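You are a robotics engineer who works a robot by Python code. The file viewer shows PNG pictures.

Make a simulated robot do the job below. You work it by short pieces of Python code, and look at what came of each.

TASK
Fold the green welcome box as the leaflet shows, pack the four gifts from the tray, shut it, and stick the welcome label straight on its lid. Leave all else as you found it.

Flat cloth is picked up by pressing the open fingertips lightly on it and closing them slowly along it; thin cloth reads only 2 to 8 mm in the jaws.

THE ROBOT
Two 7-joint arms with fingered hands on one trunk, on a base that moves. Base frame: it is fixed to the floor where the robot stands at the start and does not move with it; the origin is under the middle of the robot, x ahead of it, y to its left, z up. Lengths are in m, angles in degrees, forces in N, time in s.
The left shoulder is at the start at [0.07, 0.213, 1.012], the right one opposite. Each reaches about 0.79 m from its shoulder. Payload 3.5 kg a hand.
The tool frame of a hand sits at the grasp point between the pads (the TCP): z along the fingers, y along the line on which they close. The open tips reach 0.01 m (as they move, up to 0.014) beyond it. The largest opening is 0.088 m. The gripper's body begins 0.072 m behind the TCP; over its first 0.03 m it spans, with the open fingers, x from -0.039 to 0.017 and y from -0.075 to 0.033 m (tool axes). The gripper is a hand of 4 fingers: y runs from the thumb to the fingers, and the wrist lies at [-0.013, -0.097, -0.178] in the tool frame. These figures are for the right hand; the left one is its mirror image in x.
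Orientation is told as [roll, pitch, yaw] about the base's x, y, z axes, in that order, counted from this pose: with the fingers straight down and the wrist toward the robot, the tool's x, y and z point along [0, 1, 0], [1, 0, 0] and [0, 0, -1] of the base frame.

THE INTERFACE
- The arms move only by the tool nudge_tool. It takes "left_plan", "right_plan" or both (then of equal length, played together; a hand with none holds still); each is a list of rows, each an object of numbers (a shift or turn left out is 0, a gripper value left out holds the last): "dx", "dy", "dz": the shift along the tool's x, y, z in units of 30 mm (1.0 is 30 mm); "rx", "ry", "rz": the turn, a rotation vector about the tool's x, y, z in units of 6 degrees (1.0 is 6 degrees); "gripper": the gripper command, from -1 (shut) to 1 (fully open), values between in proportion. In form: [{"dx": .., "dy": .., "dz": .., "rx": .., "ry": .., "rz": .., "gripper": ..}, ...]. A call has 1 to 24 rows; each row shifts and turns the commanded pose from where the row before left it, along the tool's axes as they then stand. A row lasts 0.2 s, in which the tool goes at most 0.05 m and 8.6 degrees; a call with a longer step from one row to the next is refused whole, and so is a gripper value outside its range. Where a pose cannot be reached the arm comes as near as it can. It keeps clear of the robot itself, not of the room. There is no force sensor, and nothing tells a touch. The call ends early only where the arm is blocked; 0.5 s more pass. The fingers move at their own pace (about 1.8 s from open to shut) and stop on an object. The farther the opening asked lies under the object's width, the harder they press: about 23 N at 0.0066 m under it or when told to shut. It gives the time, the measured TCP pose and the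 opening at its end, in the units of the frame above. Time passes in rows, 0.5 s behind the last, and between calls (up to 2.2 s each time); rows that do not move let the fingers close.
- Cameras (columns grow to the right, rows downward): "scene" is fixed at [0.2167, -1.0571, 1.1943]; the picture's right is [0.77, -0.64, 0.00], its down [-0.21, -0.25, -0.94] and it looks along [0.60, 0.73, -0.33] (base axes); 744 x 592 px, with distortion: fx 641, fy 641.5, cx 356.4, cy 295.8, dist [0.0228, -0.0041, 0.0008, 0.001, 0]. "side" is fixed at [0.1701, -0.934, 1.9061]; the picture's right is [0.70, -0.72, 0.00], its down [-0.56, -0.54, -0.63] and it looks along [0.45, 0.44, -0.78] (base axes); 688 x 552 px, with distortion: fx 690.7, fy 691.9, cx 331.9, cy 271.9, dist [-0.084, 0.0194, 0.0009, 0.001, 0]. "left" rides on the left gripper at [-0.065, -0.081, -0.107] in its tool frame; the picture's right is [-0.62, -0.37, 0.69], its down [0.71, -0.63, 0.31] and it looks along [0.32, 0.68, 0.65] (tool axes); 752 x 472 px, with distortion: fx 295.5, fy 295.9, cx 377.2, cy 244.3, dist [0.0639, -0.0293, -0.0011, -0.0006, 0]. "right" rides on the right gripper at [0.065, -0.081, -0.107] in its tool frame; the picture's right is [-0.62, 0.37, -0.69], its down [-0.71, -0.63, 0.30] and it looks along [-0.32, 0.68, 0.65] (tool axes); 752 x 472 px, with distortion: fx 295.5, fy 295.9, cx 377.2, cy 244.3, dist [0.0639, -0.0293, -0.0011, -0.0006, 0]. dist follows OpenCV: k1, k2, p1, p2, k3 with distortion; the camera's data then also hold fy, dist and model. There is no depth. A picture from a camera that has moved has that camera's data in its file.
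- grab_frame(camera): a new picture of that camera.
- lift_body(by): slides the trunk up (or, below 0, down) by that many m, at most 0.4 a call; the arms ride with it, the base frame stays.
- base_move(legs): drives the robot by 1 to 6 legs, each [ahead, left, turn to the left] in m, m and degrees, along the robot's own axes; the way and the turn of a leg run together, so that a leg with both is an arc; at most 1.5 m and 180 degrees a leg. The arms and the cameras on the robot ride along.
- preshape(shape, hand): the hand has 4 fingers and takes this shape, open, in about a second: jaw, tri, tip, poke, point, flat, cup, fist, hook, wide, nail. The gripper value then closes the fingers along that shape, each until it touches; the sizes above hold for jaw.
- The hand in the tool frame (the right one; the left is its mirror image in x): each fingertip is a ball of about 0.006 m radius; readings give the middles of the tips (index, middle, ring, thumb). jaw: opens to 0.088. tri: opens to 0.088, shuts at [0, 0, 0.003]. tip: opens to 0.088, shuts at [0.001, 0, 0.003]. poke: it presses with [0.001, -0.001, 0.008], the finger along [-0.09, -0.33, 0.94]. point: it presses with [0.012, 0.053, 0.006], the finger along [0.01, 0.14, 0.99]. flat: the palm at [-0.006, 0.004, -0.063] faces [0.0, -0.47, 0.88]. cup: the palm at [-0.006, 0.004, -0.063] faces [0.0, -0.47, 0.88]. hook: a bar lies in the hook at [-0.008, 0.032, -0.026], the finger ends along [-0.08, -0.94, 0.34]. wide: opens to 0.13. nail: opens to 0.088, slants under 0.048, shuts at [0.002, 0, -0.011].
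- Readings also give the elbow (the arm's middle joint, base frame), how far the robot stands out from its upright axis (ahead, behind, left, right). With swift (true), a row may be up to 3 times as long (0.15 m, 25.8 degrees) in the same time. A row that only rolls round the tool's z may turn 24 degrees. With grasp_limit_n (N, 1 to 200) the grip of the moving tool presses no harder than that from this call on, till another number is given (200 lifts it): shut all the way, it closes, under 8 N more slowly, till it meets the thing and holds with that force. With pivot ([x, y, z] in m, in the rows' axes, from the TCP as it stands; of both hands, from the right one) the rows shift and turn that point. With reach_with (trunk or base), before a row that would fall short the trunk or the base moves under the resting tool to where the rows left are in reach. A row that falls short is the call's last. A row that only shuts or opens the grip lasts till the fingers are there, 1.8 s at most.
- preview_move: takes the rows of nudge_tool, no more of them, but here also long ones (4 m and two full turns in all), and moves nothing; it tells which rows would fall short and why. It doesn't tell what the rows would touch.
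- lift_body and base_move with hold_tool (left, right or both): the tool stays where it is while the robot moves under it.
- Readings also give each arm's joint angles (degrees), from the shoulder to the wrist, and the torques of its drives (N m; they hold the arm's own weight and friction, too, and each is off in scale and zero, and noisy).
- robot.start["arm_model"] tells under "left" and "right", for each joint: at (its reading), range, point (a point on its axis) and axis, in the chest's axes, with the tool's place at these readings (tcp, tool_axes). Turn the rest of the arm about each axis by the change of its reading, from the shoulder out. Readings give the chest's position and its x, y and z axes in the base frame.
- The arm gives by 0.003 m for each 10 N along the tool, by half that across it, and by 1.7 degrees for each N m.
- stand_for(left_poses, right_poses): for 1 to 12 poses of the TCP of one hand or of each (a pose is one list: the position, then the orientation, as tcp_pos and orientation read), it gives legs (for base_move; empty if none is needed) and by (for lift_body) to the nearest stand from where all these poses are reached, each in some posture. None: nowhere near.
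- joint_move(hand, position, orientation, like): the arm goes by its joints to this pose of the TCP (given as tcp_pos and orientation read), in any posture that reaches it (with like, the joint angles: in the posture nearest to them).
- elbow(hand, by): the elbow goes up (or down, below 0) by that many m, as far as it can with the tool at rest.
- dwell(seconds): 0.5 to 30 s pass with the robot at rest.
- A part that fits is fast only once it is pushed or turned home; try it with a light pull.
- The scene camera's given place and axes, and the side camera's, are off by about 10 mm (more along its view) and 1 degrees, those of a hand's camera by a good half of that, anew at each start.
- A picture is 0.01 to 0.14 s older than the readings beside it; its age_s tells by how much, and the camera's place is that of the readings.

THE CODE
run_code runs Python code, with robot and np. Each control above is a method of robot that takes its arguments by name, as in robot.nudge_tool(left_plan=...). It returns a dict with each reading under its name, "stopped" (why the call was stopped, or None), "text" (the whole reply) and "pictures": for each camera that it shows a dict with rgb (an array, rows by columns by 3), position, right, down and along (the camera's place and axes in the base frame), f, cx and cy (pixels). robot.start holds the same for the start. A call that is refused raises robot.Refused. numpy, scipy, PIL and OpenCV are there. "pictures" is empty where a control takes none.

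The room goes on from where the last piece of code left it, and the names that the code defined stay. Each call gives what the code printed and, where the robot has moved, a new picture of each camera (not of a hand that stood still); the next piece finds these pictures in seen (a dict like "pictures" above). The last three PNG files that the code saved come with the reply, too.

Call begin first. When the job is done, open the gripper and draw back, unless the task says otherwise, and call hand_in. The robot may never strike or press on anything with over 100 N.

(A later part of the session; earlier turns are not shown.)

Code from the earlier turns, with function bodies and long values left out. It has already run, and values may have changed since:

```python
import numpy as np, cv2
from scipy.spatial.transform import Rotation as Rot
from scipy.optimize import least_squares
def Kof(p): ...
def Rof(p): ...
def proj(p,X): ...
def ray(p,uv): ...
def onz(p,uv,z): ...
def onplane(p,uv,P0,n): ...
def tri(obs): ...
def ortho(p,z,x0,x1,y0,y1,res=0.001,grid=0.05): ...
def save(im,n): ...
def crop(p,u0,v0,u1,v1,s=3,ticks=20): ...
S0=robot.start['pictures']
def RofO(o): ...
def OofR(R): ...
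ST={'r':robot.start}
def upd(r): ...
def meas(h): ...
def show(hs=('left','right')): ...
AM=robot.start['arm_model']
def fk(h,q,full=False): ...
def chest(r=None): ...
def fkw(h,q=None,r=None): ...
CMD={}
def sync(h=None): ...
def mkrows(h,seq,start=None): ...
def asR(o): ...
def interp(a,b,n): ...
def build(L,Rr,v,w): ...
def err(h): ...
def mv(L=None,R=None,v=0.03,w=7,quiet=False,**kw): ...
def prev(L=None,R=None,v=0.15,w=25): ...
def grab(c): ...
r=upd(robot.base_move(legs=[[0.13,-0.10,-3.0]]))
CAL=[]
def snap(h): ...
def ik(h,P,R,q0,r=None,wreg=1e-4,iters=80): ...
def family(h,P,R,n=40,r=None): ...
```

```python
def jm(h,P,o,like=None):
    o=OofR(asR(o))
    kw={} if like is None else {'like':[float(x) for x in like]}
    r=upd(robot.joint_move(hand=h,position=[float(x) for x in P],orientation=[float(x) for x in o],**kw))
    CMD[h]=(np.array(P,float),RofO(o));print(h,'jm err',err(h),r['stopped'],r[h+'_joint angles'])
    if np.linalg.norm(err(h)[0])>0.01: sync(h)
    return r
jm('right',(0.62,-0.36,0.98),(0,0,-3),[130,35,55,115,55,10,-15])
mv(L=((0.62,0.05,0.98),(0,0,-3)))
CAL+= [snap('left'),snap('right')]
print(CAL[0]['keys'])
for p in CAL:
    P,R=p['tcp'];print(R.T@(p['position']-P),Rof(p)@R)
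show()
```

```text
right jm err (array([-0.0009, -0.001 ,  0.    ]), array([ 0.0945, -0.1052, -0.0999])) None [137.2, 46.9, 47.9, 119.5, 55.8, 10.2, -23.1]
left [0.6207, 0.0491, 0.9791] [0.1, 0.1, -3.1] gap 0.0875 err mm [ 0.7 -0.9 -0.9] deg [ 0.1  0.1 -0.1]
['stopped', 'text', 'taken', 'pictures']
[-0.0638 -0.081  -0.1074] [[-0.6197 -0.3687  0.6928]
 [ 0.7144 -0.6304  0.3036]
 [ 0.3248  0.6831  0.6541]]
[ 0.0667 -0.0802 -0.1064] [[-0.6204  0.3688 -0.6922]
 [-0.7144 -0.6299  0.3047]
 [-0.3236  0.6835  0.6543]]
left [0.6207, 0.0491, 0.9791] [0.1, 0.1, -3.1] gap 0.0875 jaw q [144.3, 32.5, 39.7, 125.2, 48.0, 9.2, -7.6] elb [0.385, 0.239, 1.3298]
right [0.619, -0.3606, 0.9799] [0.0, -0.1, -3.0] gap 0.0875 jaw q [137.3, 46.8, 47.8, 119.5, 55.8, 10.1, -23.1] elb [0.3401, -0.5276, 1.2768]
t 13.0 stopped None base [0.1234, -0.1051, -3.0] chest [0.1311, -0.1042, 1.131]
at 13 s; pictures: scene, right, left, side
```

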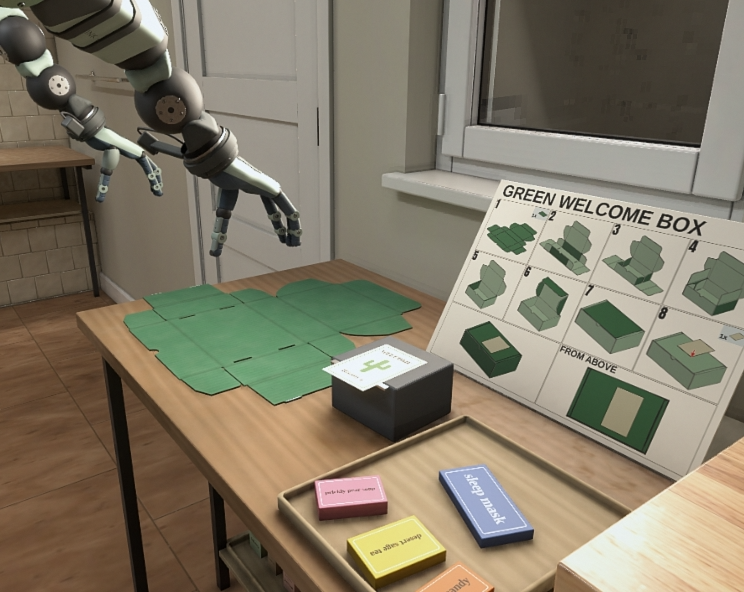

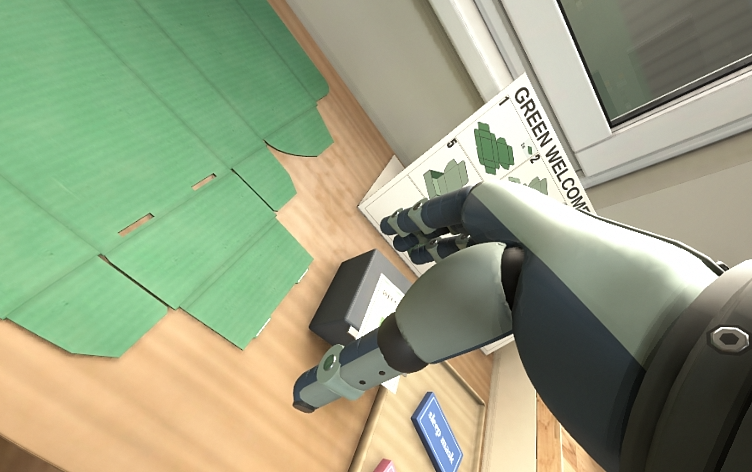

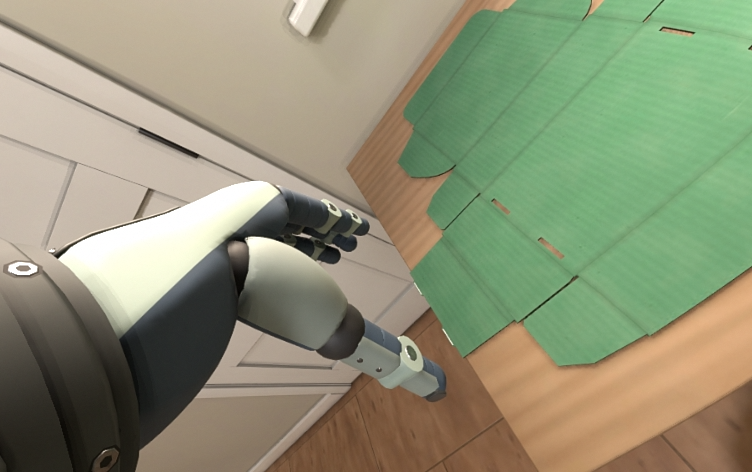

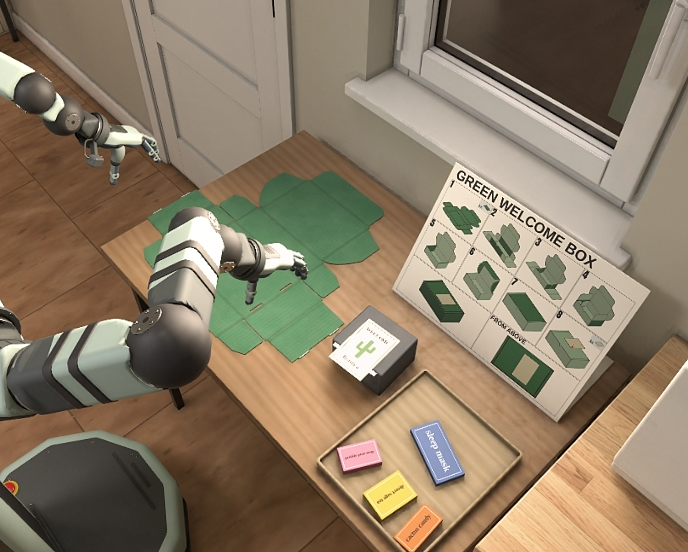

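```python
poses=[(((0.58,0.10,0.92),(0,10,-3)),((0.58,-0.33,0.92),(0,10,-3))),
       (((0.66,0.06,0.95),(0,0,-35)),((0.66,-0.30,0.95),(0,0,30))),
       (((0.70,0.10,0.90),(15,-10,10)),((0.70,-0.30,0.92),(-15,-10,-15))),
       (((0.60,0.04,1.0),(-15,20,-20)),((0.60,-0.30,1.0),(15,20,15))),
       (((0.72,0.02,0.88),(0,0,-10)),((0.72,-0.28,0.88),(0,0,5))),
       (((0.60,0.03,0.86),(0,-10,-3)),((0.60,-0.28,0.86),(0,-10,-3)))]
for a,b in poses:
    t=prev(L=a,R=b)['text'].split('\n')[0];print(t)
    if 'every row' not in t: continue
    mv(L=a,R=b);CAL+=[snap('left'),snap('right')]
show()
ims=[cv2.resize(p['rgb'],None,fx=.5,fy=.5) for p in CAL]
while len(ims)%4: ims.append(ims[0]*0)
save(np.vstack([np.hstack(ims[i:i+4]) for i in range(0,len(ims),4)]),'cal.png')
```

```text
every row is in reach
left [0.5817, 0.0981, 0.9194] [0.1, 9.7, -3.0] gap 0.0875 err mm [ 1.7 -1.9 -0.6] deg [ 0.1 -0.3 -0. ]
right [0.5793, -0.3304, 0.9206] [0.0, 10.0, -2.8] gap 0.0875 err mm [-0.7 -0.4  0.6] deg [0.  0.  0.2]
every row is in reach
left [0.6609, 0.0594, 0.9487] [0.3, -0.1, -35.0] gap 0.0875 err mm [ 0.9 -0.6 -1.3] deg [ 0.2 -0.3  0. ]
right [0.6585, -0.3005, 0.9506] [0.0, 0.0, 30.0] gap 0.0875 err mm [-1.5 -0.5  0.6] deg [ 0.  0. -0.]
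every row is in reach
left [0.702, 0.0994, 0.8972] [14.8, -10.0, 9.9] gap 0.0875 err mm [ 2.  -0.6 -2.8] deg [-0.2 -0.  -0.1]
right [0.6991, -0.3001, 0.9198] [-15.2, -10.0, -14.8] gap 0.0875 err mm [-0.9 -0.1 -0.2] deg [-0.2  0.1  0.2]
every row is in reach
left [0.6026, 0.0394, 0.9997] [-15.0, 19.7, -19.8] gap 0.0875 err mm [ 2.6 -0.6 -0.3] deg [-0.1 -0.3  0.2]
right [0.6016, -0.3007, 1.0015] [15.1, 20.0, 15.1] gap 0.0877 err mm [ 1.6 -0.7  1.5] deg [0.1 0.  0.1]
every row is in reach
left [0.7212, 0.0194, 0.8781] [0.1, -0.3, -9.8] gap 0.0876 err mm [ 1.2 -0.6 -1.9] deg [ 0.  -0.3  0.2]
right [0.7219, -0.2782, 0.8795] [-0.2, 0.2, 4.8] gap 0.0877 err mm [ 1.9  1.8 -0.5] deg [-0.2  0.2 -0.2]
every row is in reach
left [0.6013, 0.0287, 0.8582] [-0.1, -10.2, -3.0] gap 0.0876 err mm [ 1.3 -1.3 -1.8] deg [-0.1 -0.2 -0. ]
right [0.5999, -0.2801, 0.8591] [0.2, -9.9, -3.1] gap 0.0877 err mm [-0.1 -0.1 -0.9] deg [ 0.2  0.1 -0.1]
left [0.6013, 0.0287, 0.8582] [-0.1, -10.2, -3.0] gap 0.0876 jaw q [119.2, 26.6, 39.6, 131.2, 49.0, 48.7, 3.5] elb [0.4631, 0.2079, 1.2443]
right [0.5999, -0.2801, 0.8591] [0.2, -9.9, -3.1] gap 0.0877 jaw q [112.8, 31.8, 49.4, 127.5, 54.6, 47.6, -2.2] elb [0.4272, -0.4726, 1.2118]
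t 24.8 stopped None base [0.1234, -0.1051, -3.0] chest [0.1308, -0.1037, 1.1296]
at 25 s; pictures: scene, right, left, side, cal.png
```

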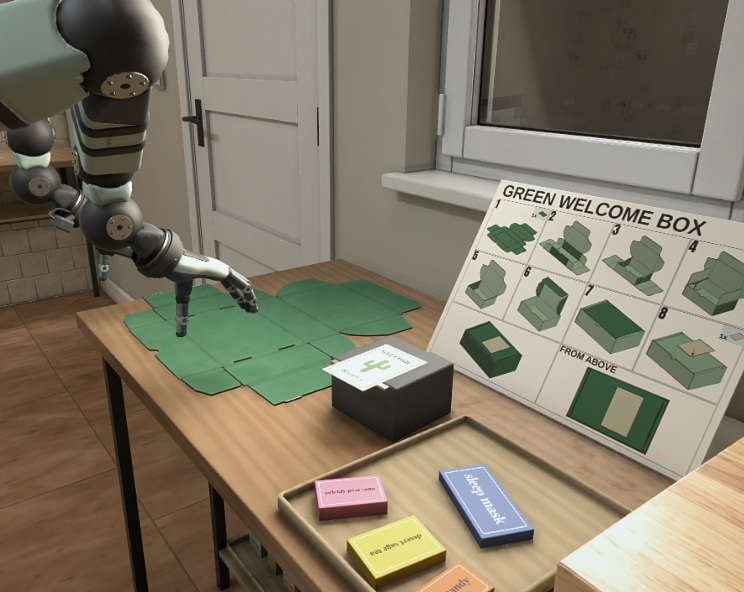

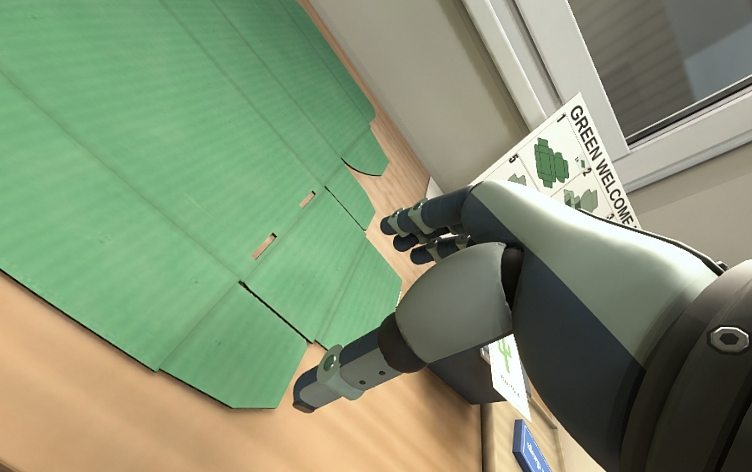

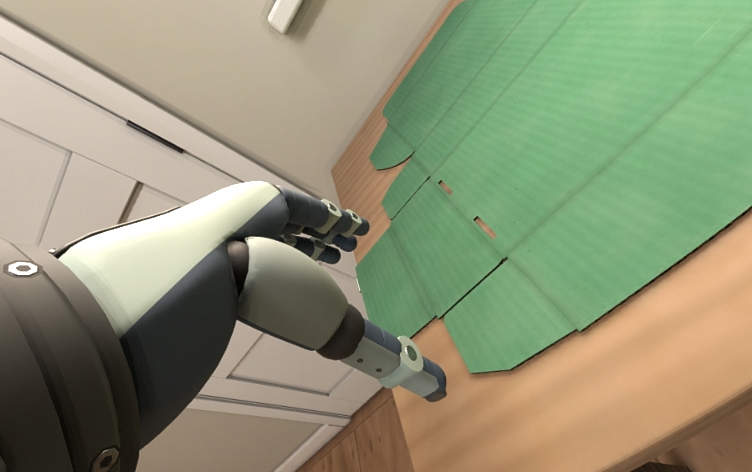

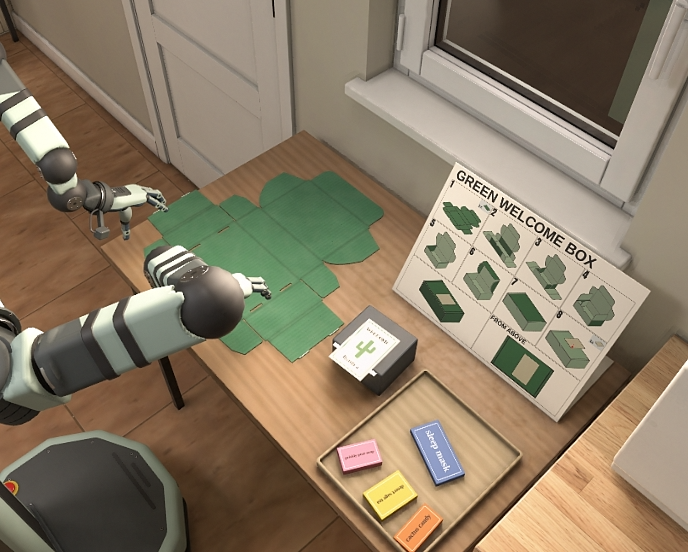

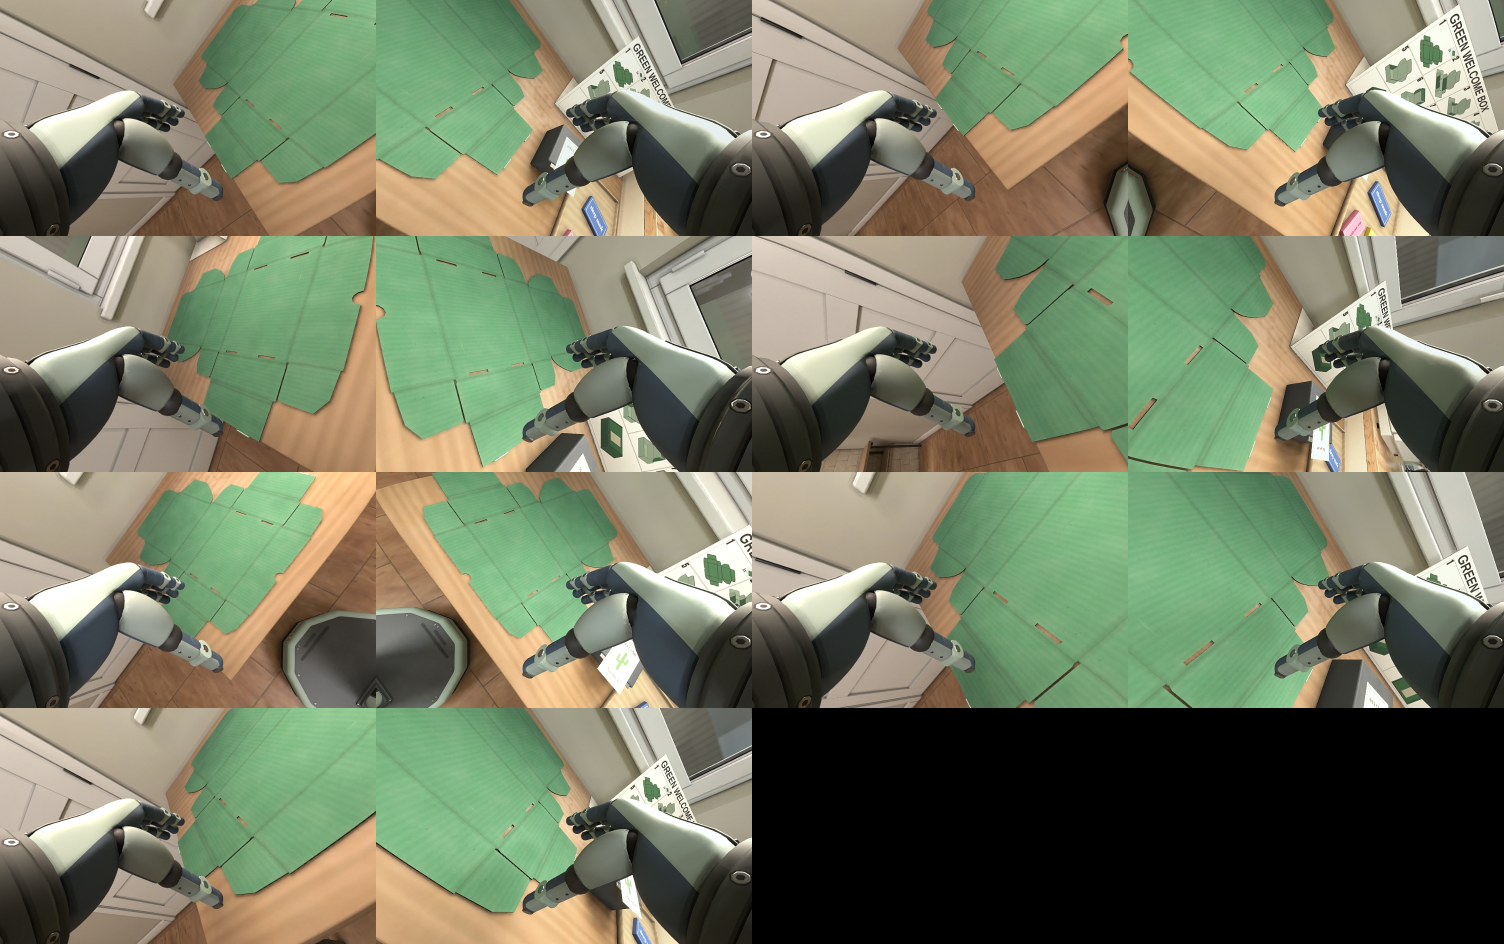

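```python
NOM={}
for h in('left','right'):
    ps=[p for p in CAL if p['hand']==h]
    Rm=np.mean([Rof(p)@p['tcp'][1] for p in ps],0);u,s,vt=np.linalg.svd(Rm);Rm=u@vt
    tm=np.mean([p['tcp'][1].T@(p['position']-p['tcp'][0]) for p in ps],0)
    NOM[h]=(np.array([-0.065 if h=='left' else 0.065,-0.081,-0.107]),Rm);print(tm,np.std([p['tcp'][1].T@(p['position']-p['tcp'][0]) for p in ps],0))
save(ortho(CAL[8],0.77,0.5,1.1,-0.45,0.17,0.0005),'a.png')
save(ortho(CAL[9],0.77,0.5,1.1,-0.45,0.17,0.0005),'b.png')
```

```text
[-0.0641 -0.0824 -0.1072] [0.0003 0.0007 0.0011]
[ 0.0656 -0.0811 -0.1065] [0.0014 0.0009 0.0009]
at 25 s; pictures: a.png, b.png
```

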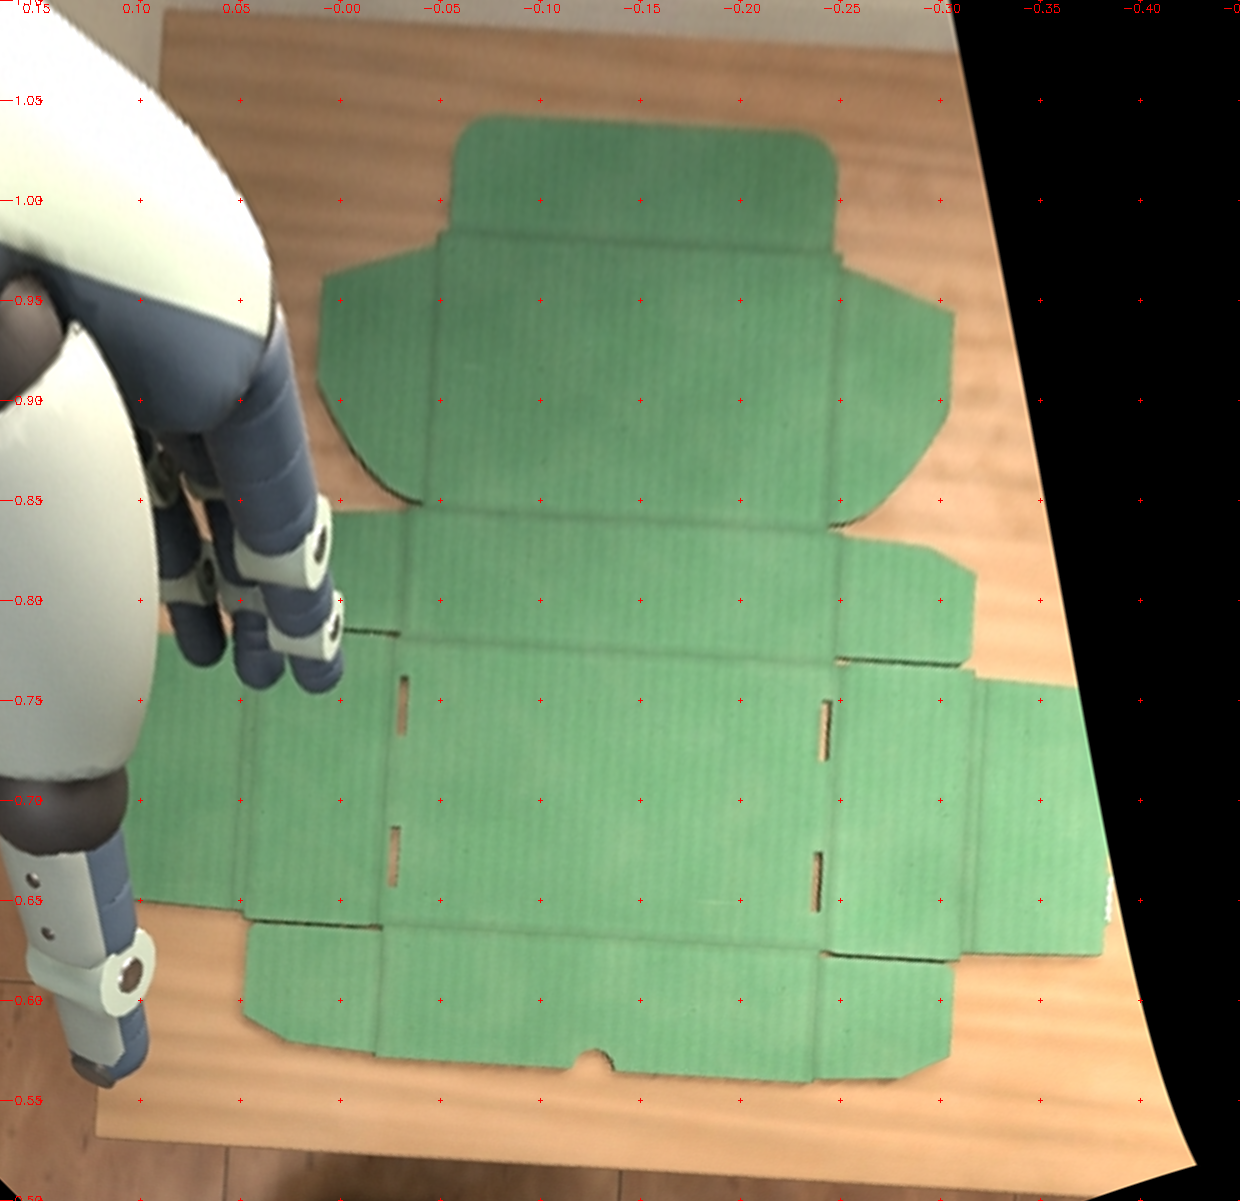

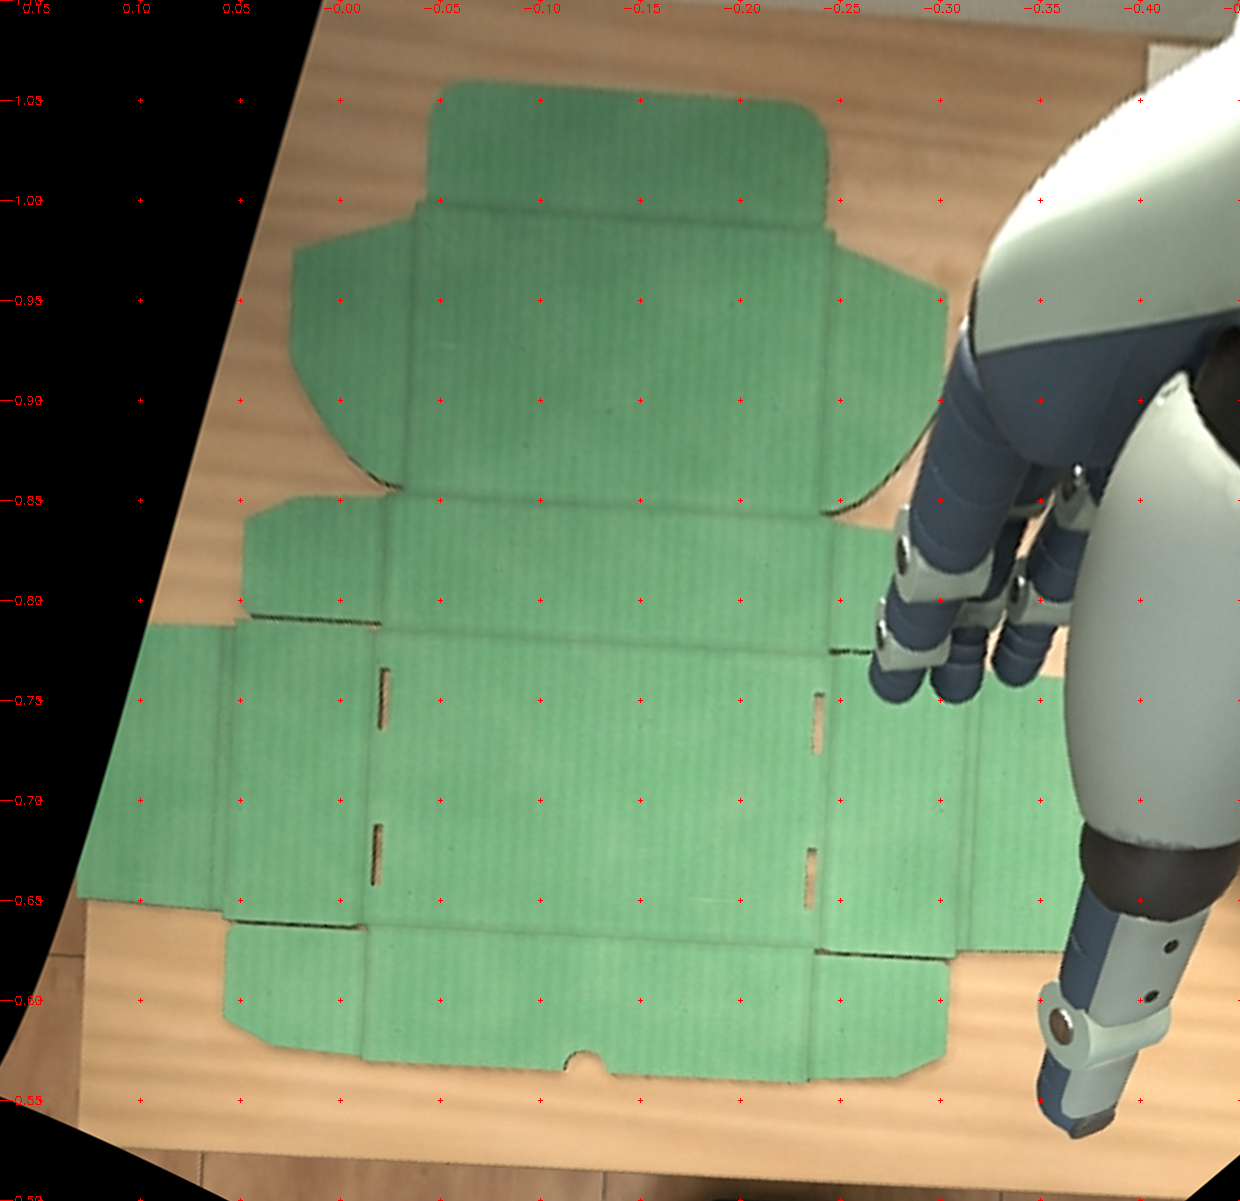

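```python
def green(im):
    f=im.astype(np.float32);return np.clip((f[...,1]-f[...,0])/(f.sum(-1)/3+20),-0.25,0.25)
hm=np.zeros((472,752),np.uint8)
cv2.fillPoly(hm,[np.array([(0,232),(50,240),(240,172),(290,178),(375,212),(376,240),(345,275),(375,315),(452,365),(452,400),(425,410),(320,368),(245,335),(215,395),(145,460),(145,472),(0,472)])],1)
HM={'left':hm,'right':hm[:,::-1].copy()}
def patch(p,X,half,res=0.0005,z=0.77):
    n=int(half/res);a=np.arange(-n,n+1)*res;Xg,Yg=np.meshgrid(X[0]-a,X[1]-a,indexing='ij')
    uv=proj(p,np.c_[Xg.ravel(),Yg.ravel(),np.full(Xg.size,z)]).reshape(*Xg.shape,2).astype(np.float32)
    im=cv2.remap(p['rgb'],uv[...,0],uv[...,1],cv2.INTER_CUBIC)
    valid=np.ones(p['rgb'].shape[:2],np.uint8)
    if 'hand' in p: valid=1-HM[p['hand']]
    ok=cv2.remap(valid,uv[...,0],uv[...,1],cv2.INTER_NEAREST)
    return im,ok
pa=lambda c,r:(1.1-r*0.0005,0.17-c*0.0005)
feats=[(8,pa(*x)) for x in[(462,128),(825,142),(323,277),(954,313),(318,385),(950,412),(975,574),(932,547),(403,705),(393,856),(825,731),(817,882),(244,1014),(287,1040),(594,1055),(950,1055),(903,1078),(1103,955),(955,960),(245,918),(970,668),(440,240),(840,262),(815,1080),(376,1054)]]
feats+=[(9,pa(*x)) for x in[(245,520),(295,497),(240,620)]]
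for p in(S0['left'],S0['right']): p['hand']='left' if p is S0['left'] else 'right'
VIEWS=CAL+[S0['left'],S0['right'],S0['scene'],S0['side']]
OBS=[]
for j,(ri,X) in enumerate(feats):
    T,_=patch(VIEWS[ri],X,0.017);T=cv2.GaussianBlur(green(T),(0,0),2)
    for i,p in enumerate(VIEWS):
        I,ok=patch(p,X,0.017+0.018);I=cv2.GaussianBlur(green(I),(0,0),2)
        m=cv2.matchTemplate(I,T,cv2.TM_CCOEFF_NORMED);r_,c_=np.unravel_index(m.argmax(),m.shape)
        if m.max()<0.88 or min(r_,c_)<1 or max(r_,c_)>m.shape[0]-2: continue
        if ok[r_:r_+T.shape[0],c_:c_+T.shape[1]].min()==0: continue
        n=(m.shape[0]-1)/2
        Y=np.array([X[0]-(r_-n)*0.0005,X[1]-(c_-n)*0.0005,0.77]);OBS.append((i,j,proj(p,Y)[0]))
print(len(OBS),np.bincount([o[0] for o in OBS]),np.bincount([o[1] for o in OBS]))
CORR={k:np.zeros(6) for k in('left','right','scene','side')}
def fix(p,name,c=None,extra=None):
    c=CORR[name] if c is None else c;R=Rof(p);q=dict(p)
    q['position']=np.array(p['position'])+R.T@c[:3]+(0 if extra is None else extra[:3]);R2=Rot.from_rotvec(c[3:]).as_matrix()@R
    if extra is not None: R2=R2@Rot.from_rotvec(extra[3:]).as_matrix()
    q['right'],q['down'],q['along']=R2;return q
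names=[p.get('hand') for p in VIEWS];names[-2:]=['scene','side'];NV=len(VIEWS)-2
def res(x):
    C=dict(zip(('left','right','scene','side'),x[:24].reshape(4,6)));E=x[24:24+6*NV].reshape(-1,6);P=x[24+6*NV:].reshape(-1,3);o=[]
    for i,p in enumerate(VIEWS):
        ob=[a for a in OBS if a[0]==i]
        if not ob: continue
        q=fix(p,names[i],C[names[i]],E[i] if i<NV else None)
        o.append(((proj(q,P[[a[1] for a in ob]])-np.array([a[2] for a in ob]))/0.7).ravel())
    o.append((x[:24].reshape(4,6)/np.array([[.005]*3+[.01]*3]*2+[[.01]*3+[.017]*3]*2)).ravel())
    o.append((E/np.array([.001]*3+[.002]*3)).ravel())
    return np.concatenate(o)
x0=np.r_[np.zeros(24+6*NV),np.array([[*X,0.77] for _,X in feats]).ravel()]
sol=least_squares(res,x0,loss='soft_l1',x_scale=0.001,max_nfev=30)
CORR=dict(zip(('left','right','scene','side'),sol.x[:24].reshape(4,6)));PT=sol.x[24+6*NV:].reshape(-1,3)
print(CORR);print(PT);rr=res(sol.x)[:2*len(OBS)]*0.7;print(np.sqrt(np.mean(rr**2)),np.percentile(abs(rr),[50,90,99]))
```

```text
255 [15 13 13 14 19 17  5  8 21 21  7  7 11  9 23 14 13 25] [ 8 11  8  9  8  9 11 12  9 10 13 11  7  8  7  8  9  5  8  8 11  9 11  7  9  9 10 10]
{'left': array([ 0.0022,  0.0013, -0.0077, -0.0003,  0.0101,  0.0032]), 'right': array([ 0.0041,  0.0012, -0.0011,  0.0157, -0.0029,  0.0016]), 'scene': array([-0.0002, -0.0099,  0.0042,  0.0171, -0.0005,  0.004 ]), 'side': array([ 0.0064, -0.001 ,  0.0014, -0.0032,  0.0035,  0.0104])}
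[[ 1.0539 -0.0603  0.7657]
 [ 1.047  -0.2488  0.7656]
 [ 0.9753  0.0116  0.7657]
 [ 0.9574 -0.3158  0.7654]
 [ 0.9193  0.0147  0.7653]
 [ 0.9051 -0.3136  0.7645]
 [ 0.8213 -0.3263  0.7654]
 [ 0.8351 -0.3041  0.7655]
 [ 0.7527 -0.0312  0.7651]
 [ 0.6738 -0.0262  0.7647]
 [ 0.7398 -0.2492  0.7643]
 [ 0.6617 -0.2452  0.7646]
 [ 0.5917  0.0506  0.7646]
 [ 0.5783  0.0281  0.7646]
 [ 0.5713 -0.1303  0.7646]
 [ 0.5721 -0.3134  0.7643]
 [ 0.56   -0.2884  0.7644]
 [ 0.6239 -0.3921  0.7643]
 [ 0.6211 -0.3163  0.7644]
 [ 0.6414  0.0505  0.7646]
 [ 0.7727 -0.3243  0.7646]
 [ 0.9954 -0.0493  0.7652]
 [ 0.9847 -0.2572  0.7647]
 [ 0.5591 -0.2446  0.7638]
 [ 0.5712 -0.0177  0.7652]
 [ 0.8408  0.0371  0.7656]
 [ 0.8523  0.0124  0.7657]
 [ 0.7913  0.0405  0.7651]]
0.21167311918781181 [0.1083 0.341  0.6874]
at 25 s; pictures: none, as the robot has not moved
```

```python
def G(c):
    p=grab(c);q=fix(p,c);q['name']=c
    if c in('left','right'): q['hand']=c;q['tcp']=meas(c)
    return q
def SEEN(c):
    q=fix(seen[c],c);q['name']=c
    if c in('left','right'): q['hand']=c
    return q
EX=sol.x[24:24+6*NV].reshape(-1,6)
VF=[fix(p,names[i],None,EX[i] if i<NV else None) for i,p in enumerate(VIEWS)]
ctr=PT[8:12].mean(0);d=(PT[8]+PT[9]-PT[10]-PT[11]);ang=np.degrees(np.arctan2(-d[0],d[1]));print(ctr,ang)
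def orthoF(p,O,U,V,u0,u1,v0,v1,res=0.0005,grid=0.02,mask=False):
    # U is up in the picture, V is left
    us=np.arange(u1,u0,-res);vs=np.arange(v1,v0,-res);Ug,Vg=np.meshgrid(us,vs,indexing='ij')
    X=np.array(O)+Ug.ravel()[:,None]*np.array(U)+Vg.ravel()[:,None]*np.array(V)
    uv=proj(p,X).reshape(*Ug.shape,2).astype(np.float32)
    im=cv2.remap(p['rgb'],uv[...,0],uv[...,1],cv2.INTER_CUBIC)
    if mask:
        valid=np.ones(p['rgb'].shape[:2],np.uint8)
        if 'hand' in p: valid=1-HM[p['hand']]
        return im,cv2.remap(valid,uv[...,0],uv[...,1],cv2.INTER_NEAREST),np.linalg.norm(X-p['position'],axis=1).reshape(Ug.shape)
    return gridon(im,u0,u1,v0,v1,res,grid)
def gridon(im,u0,u1,v0,v1,res,grid):
    if grid:
        for x in np.arange(np.ceil(u0/grid)*grid,u1,grid):
            r=int(round((u1-x)/res)); cv2.putText(im,f'{x*1000:.0f}',(2,r+4),0,0.4,(255,0,0),1)
            for y in np.arange(np.ceil(v0/grid)*grid,v1,grid):
                c=int(round((v1-y)/res)); cv2.drawMarker(im,(c,r),(255,0,0),cv2.MARKER_CROSS,3,1)
        for y in np.arange(np.ceil(v0/grid)*grid,v1,grid):
            c=int(round((v1-y)/res)); cv2.putText(im,f'{y*1000:.0f}',(c-14,12),0,0.35,(255,0,0),1)
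    return im
a=np.radians(ang);U=np.array([np.cos(a),np.sin(a),0]);V=np.array([-np.sin(a),np.cos(a),0])
acc=0;ws=0
for p in VF[:16]:
    im,ok,dist=orthoF(p,[ctr[0],ctr[1],0.7648],U,V,-0.2,0.37,-0.29,0.29,mask=True)
    w=cv2.GaussianBlur(cv2.erode(ok,np.ones((15,15))).astype(np.float32),(0,0),4)/dist**8;acc=acc+im*w[...,None];ws=ws+w
MOS=(acc/(ws[...,None]+1e-9)).astype(np.uint8)
save(gridon(MOS.copy(),-0.2,0.37,-0.29,0.29,0.0005,0.02),'mos.png')
print(np.c_[(PT-ctr)@U,(PT-ctr)@V]*1000)
```

```text
[ 0.707  -0.1379  0.7647] -3.2834118096984377
[[ 341.924    97.3301]
 [ 345.7881  -91.1899]
 [ 259.2877  164.6025]
 [ 260.1561 -163.2201]
 [ 203.2131  164.5331]
 [ 207.8522 -164.0647]
 [ 124.8498 -181.5477]
 [ 137.4128 -158.5563]
 [  39.5025  109.2115]
 [ -39.5025  109.6886]
 [  39.1315 -109.2343]
 [ -39.1315 -109.6659]
 [-125.9193  181.6181]
 [-137.9886  158.3438]
 [-135.9434   -0.176 ]
 [-124.6033 -182.9603]
 [-138.1028 -158.6725]
 [ -68.4354 -258.4875]
 [ -75.5107 -182.9584]
 [ -76.2471  184.3903]
 [  76.2939 -182.3059]
 [ 282.8853  105.0284]
 [ 284.0404 -103.2188]
 [-141.5859 -114.9863]
 [-142.4631  112.2693]
 [ 123.5556  182.4213]
 [ 136.4485  158.3612]
 [  73.9609  182.9827]]
at 25 s; pictures: mos.png
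```

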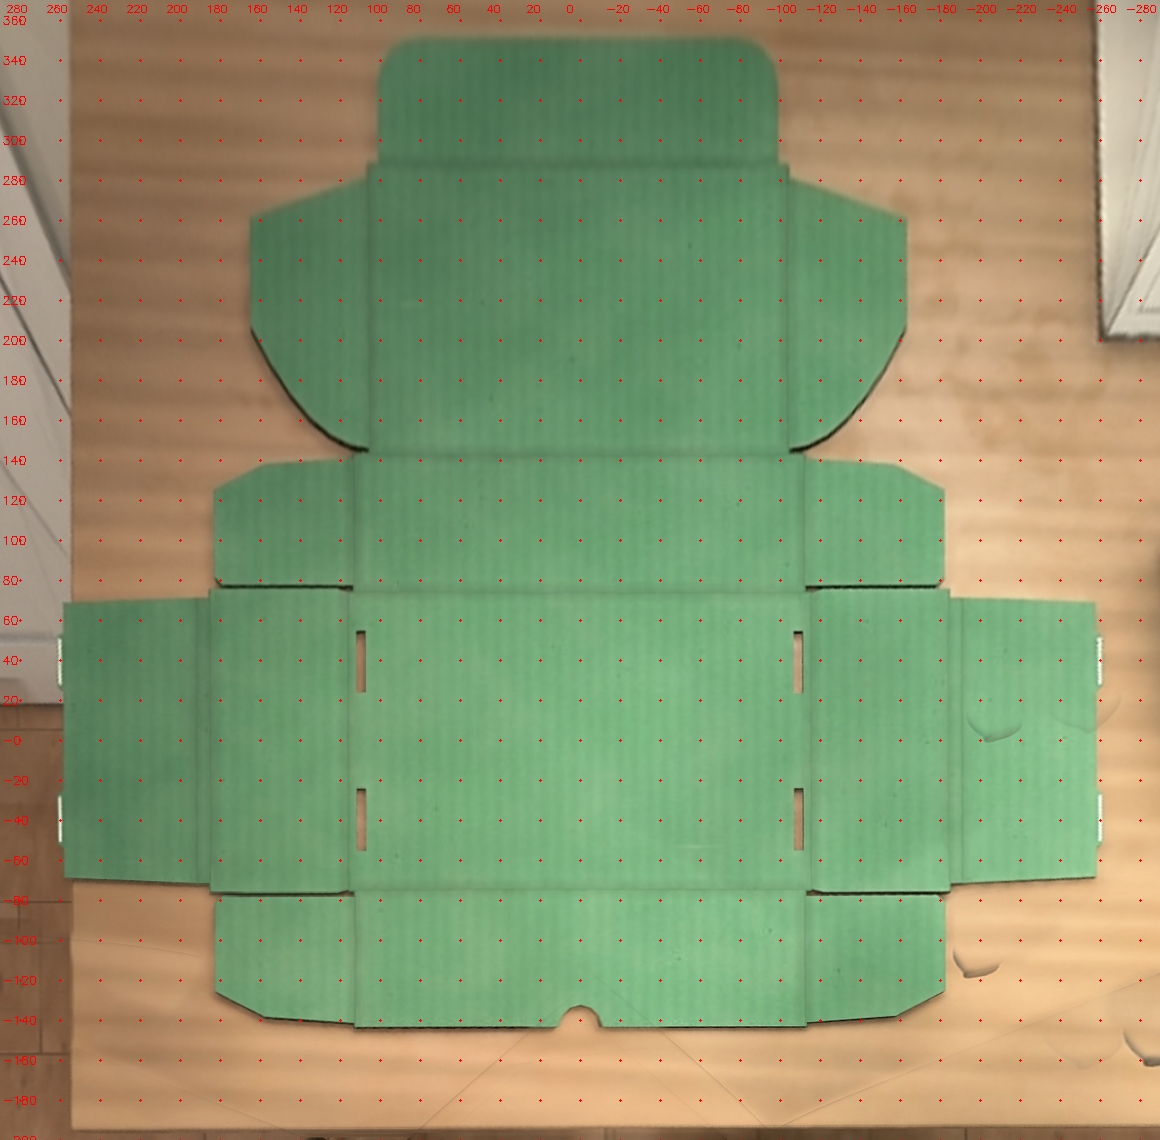

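```python
ZT=0.7628
TO=np.array([ctr[0],ctr[1],ZT]);TR=np.c_[U,V,[0,0,1]]
def W(u,v,z): return TO+TR@np.array([u,v,z])/1000.
def Tm(X): return (np.array(X)-TO)@TR*1000
def OT(r=0,p=0,y=0): return TR@RofO([r,p,y])
def camT(h):
    t,Rm=NOM[h];c=CORR[h];return t+Rm.T@c[:3],Rot.from_rotvec(c[3:]).as_matrix()@Rm
def vcam(h,P,R):
    t,Rm=camT(h);R=asR(R);q=dict(S0[h]);q['position']=np.array(P)+R@t;q['right'],q['down'],q['along']=Rm@R.T;q['hand']=h;return q
for n,o in dict(l1=[(500,180),(456,162)],l2=[(426,349),(392,290)],l3=[(685,482),(559,421)],lab1=[(322,369),(329,356)],lab2=[(362,390),(361,382)],lab3=[(386,344),(370,318)],lab4=[(428,362),(403,340)]).items():
    X,e=tri([(VF[-2],o[0]),(VF[-1],o[1])]);print(n,X,Tm(X),e)
mv(R=(W(-60,-230,230),OT(0,0,0)),L=(W(-80,200,170),OT(0,0,0)))
for tgt in[(W(0,-500,260),OT(0,-25,-10)),(W(20,-520,260),OT(0,-25,-25))]:
    print(prev(R=tgt)['text'].split('\n')[0], proj(vcam('right',*tgt),[[1.0,-0.60,0.9],[0.9,-0.42,0.77],[0.88,-0.82,0.77]]))
```

```text
l1 [ 1.0428 -0.4159  1.0255] [ 351.1549 -258.2533  262.7481] [0.0001, 0.0001]
l2 [ 0.8828 -0.4215  0.7814] [ 191.7521 -272.9963   18.6473] [0.0023, 0.0023]
l3 [ 0.8744 -0.829   0.773 ] [ 206.6681 -680.309    10.1689] [0.0032, 0.0032]
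lab1 [ 0.6524 -0.4649  0.8371] [ -35.7516 -329.5691   74.3207] [0.0003, 0.0003]
lab2 [ 0.6519 -0.5443  0.841 ] [ -31.7139 -408.858    78.2424] [0.0002, 0.0002]
lab3 [ 0.7661 -0.4604  0.8375] [  77.4224 -318.5512   74.6955] [0.0004, 0.0004]
lab4 [ 0.7716 -0.5367  0.8376] [  87.281  -394.4014   74.7937] [0.0016, 0.0016]
left [0.6403, 0.0635, 0.9307] [0.1, 0.0, -3.3] gap 0.0876 err mm [ 1.7 -2.8 -2.1] deg [ 0.1 -0.  -0. ]
right [0.6325, -0.3632, 0.992] [0.0, 0.2, -3.4] gap 0.0877 err mm [-1.4  0.9 -0.8] deg [ 0.   0.2 -0.1]
every row is in reach [[262.1838 153.5361]
 [ -7.873  135.5572]
 [305.4705 333.8362]]
every row is in reach [[   179.5456    100.1832]
 [-10000.     -10000.    ]
 [   270.5792    304.0181]]
at 26 s; pictures: scene, right, left, side
```

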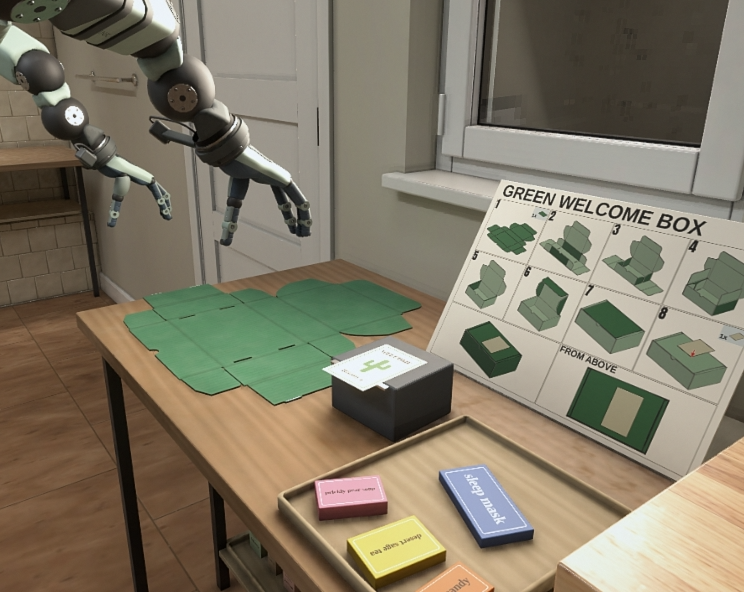

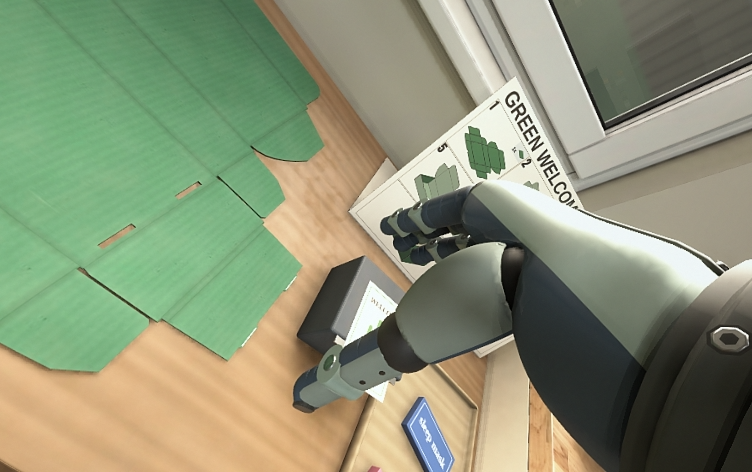

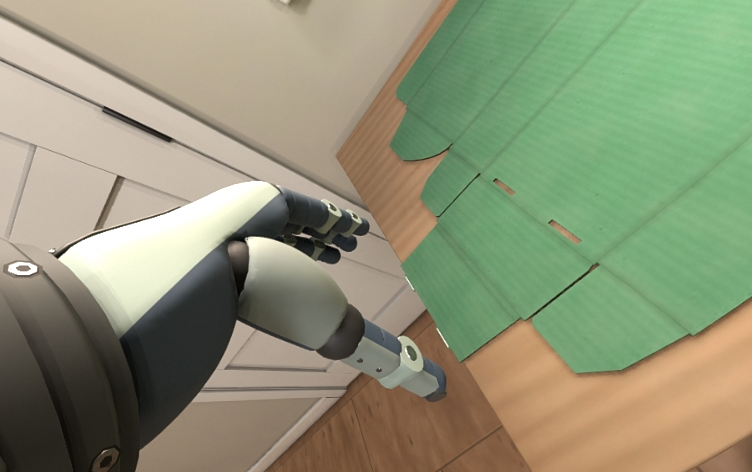

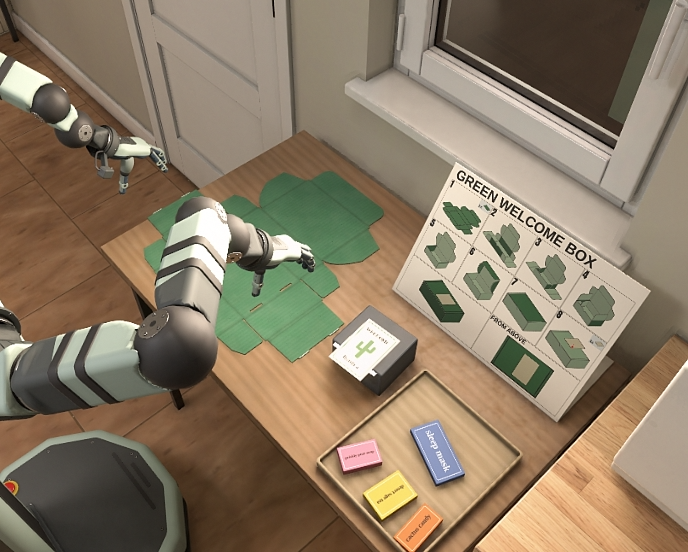

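```python
mv(R=(W(40,-500,260),OT(0,-20,-10)))
P1=G('right')
A=np.array([0.8828,-0.4215,0.7814]);B=np.array([1.0428,-0.4159,1.0255]);C=np.array([0.8744,-0.829,0.773])
eU=(B-A)/np.linalg.norm(B-A);eV=(A-C);eV-=eU*(eV@eU);eV/=np.linalg.norm(eV)
save(orthoF(P1,A,eU,eV,-0.01,0.30,-0.42,0.01,res=0.0003,grid=0),'leaf.png')
mv(R=(W(-80,-620,200),OT(0,10,-10)))
P2=G('right');save(P2['rgb'],'b.png')
mv(R=(W(-80,-480,170),OT(0,0,0)))
P3=G('right')
```

```text
right [0.7192, -0.6386, 1.0213] [0.0, -19.7, -13.3] gap 0.0877 err mm [ 0.9  0.8 -1.5] deg [ 0.1  0.3 -0. ]
right [0.5928, -0.754, 0.9611] [0.3, 10.0, -13.1] gap 0.0877 err mm [ 1.2 -1.7 -1.7] deg [ 0.3 -0.1  0.1]
right [0.6004, -0.6134, 0.9326] [0.3, 0.5, -3.2] gap 0.0877 err mm [ 0.8 -0.8 -0.2] deg [0.3 0.5 0.1]
at 33 s; pictures: scene, right, side, leaf.png, b.png
```

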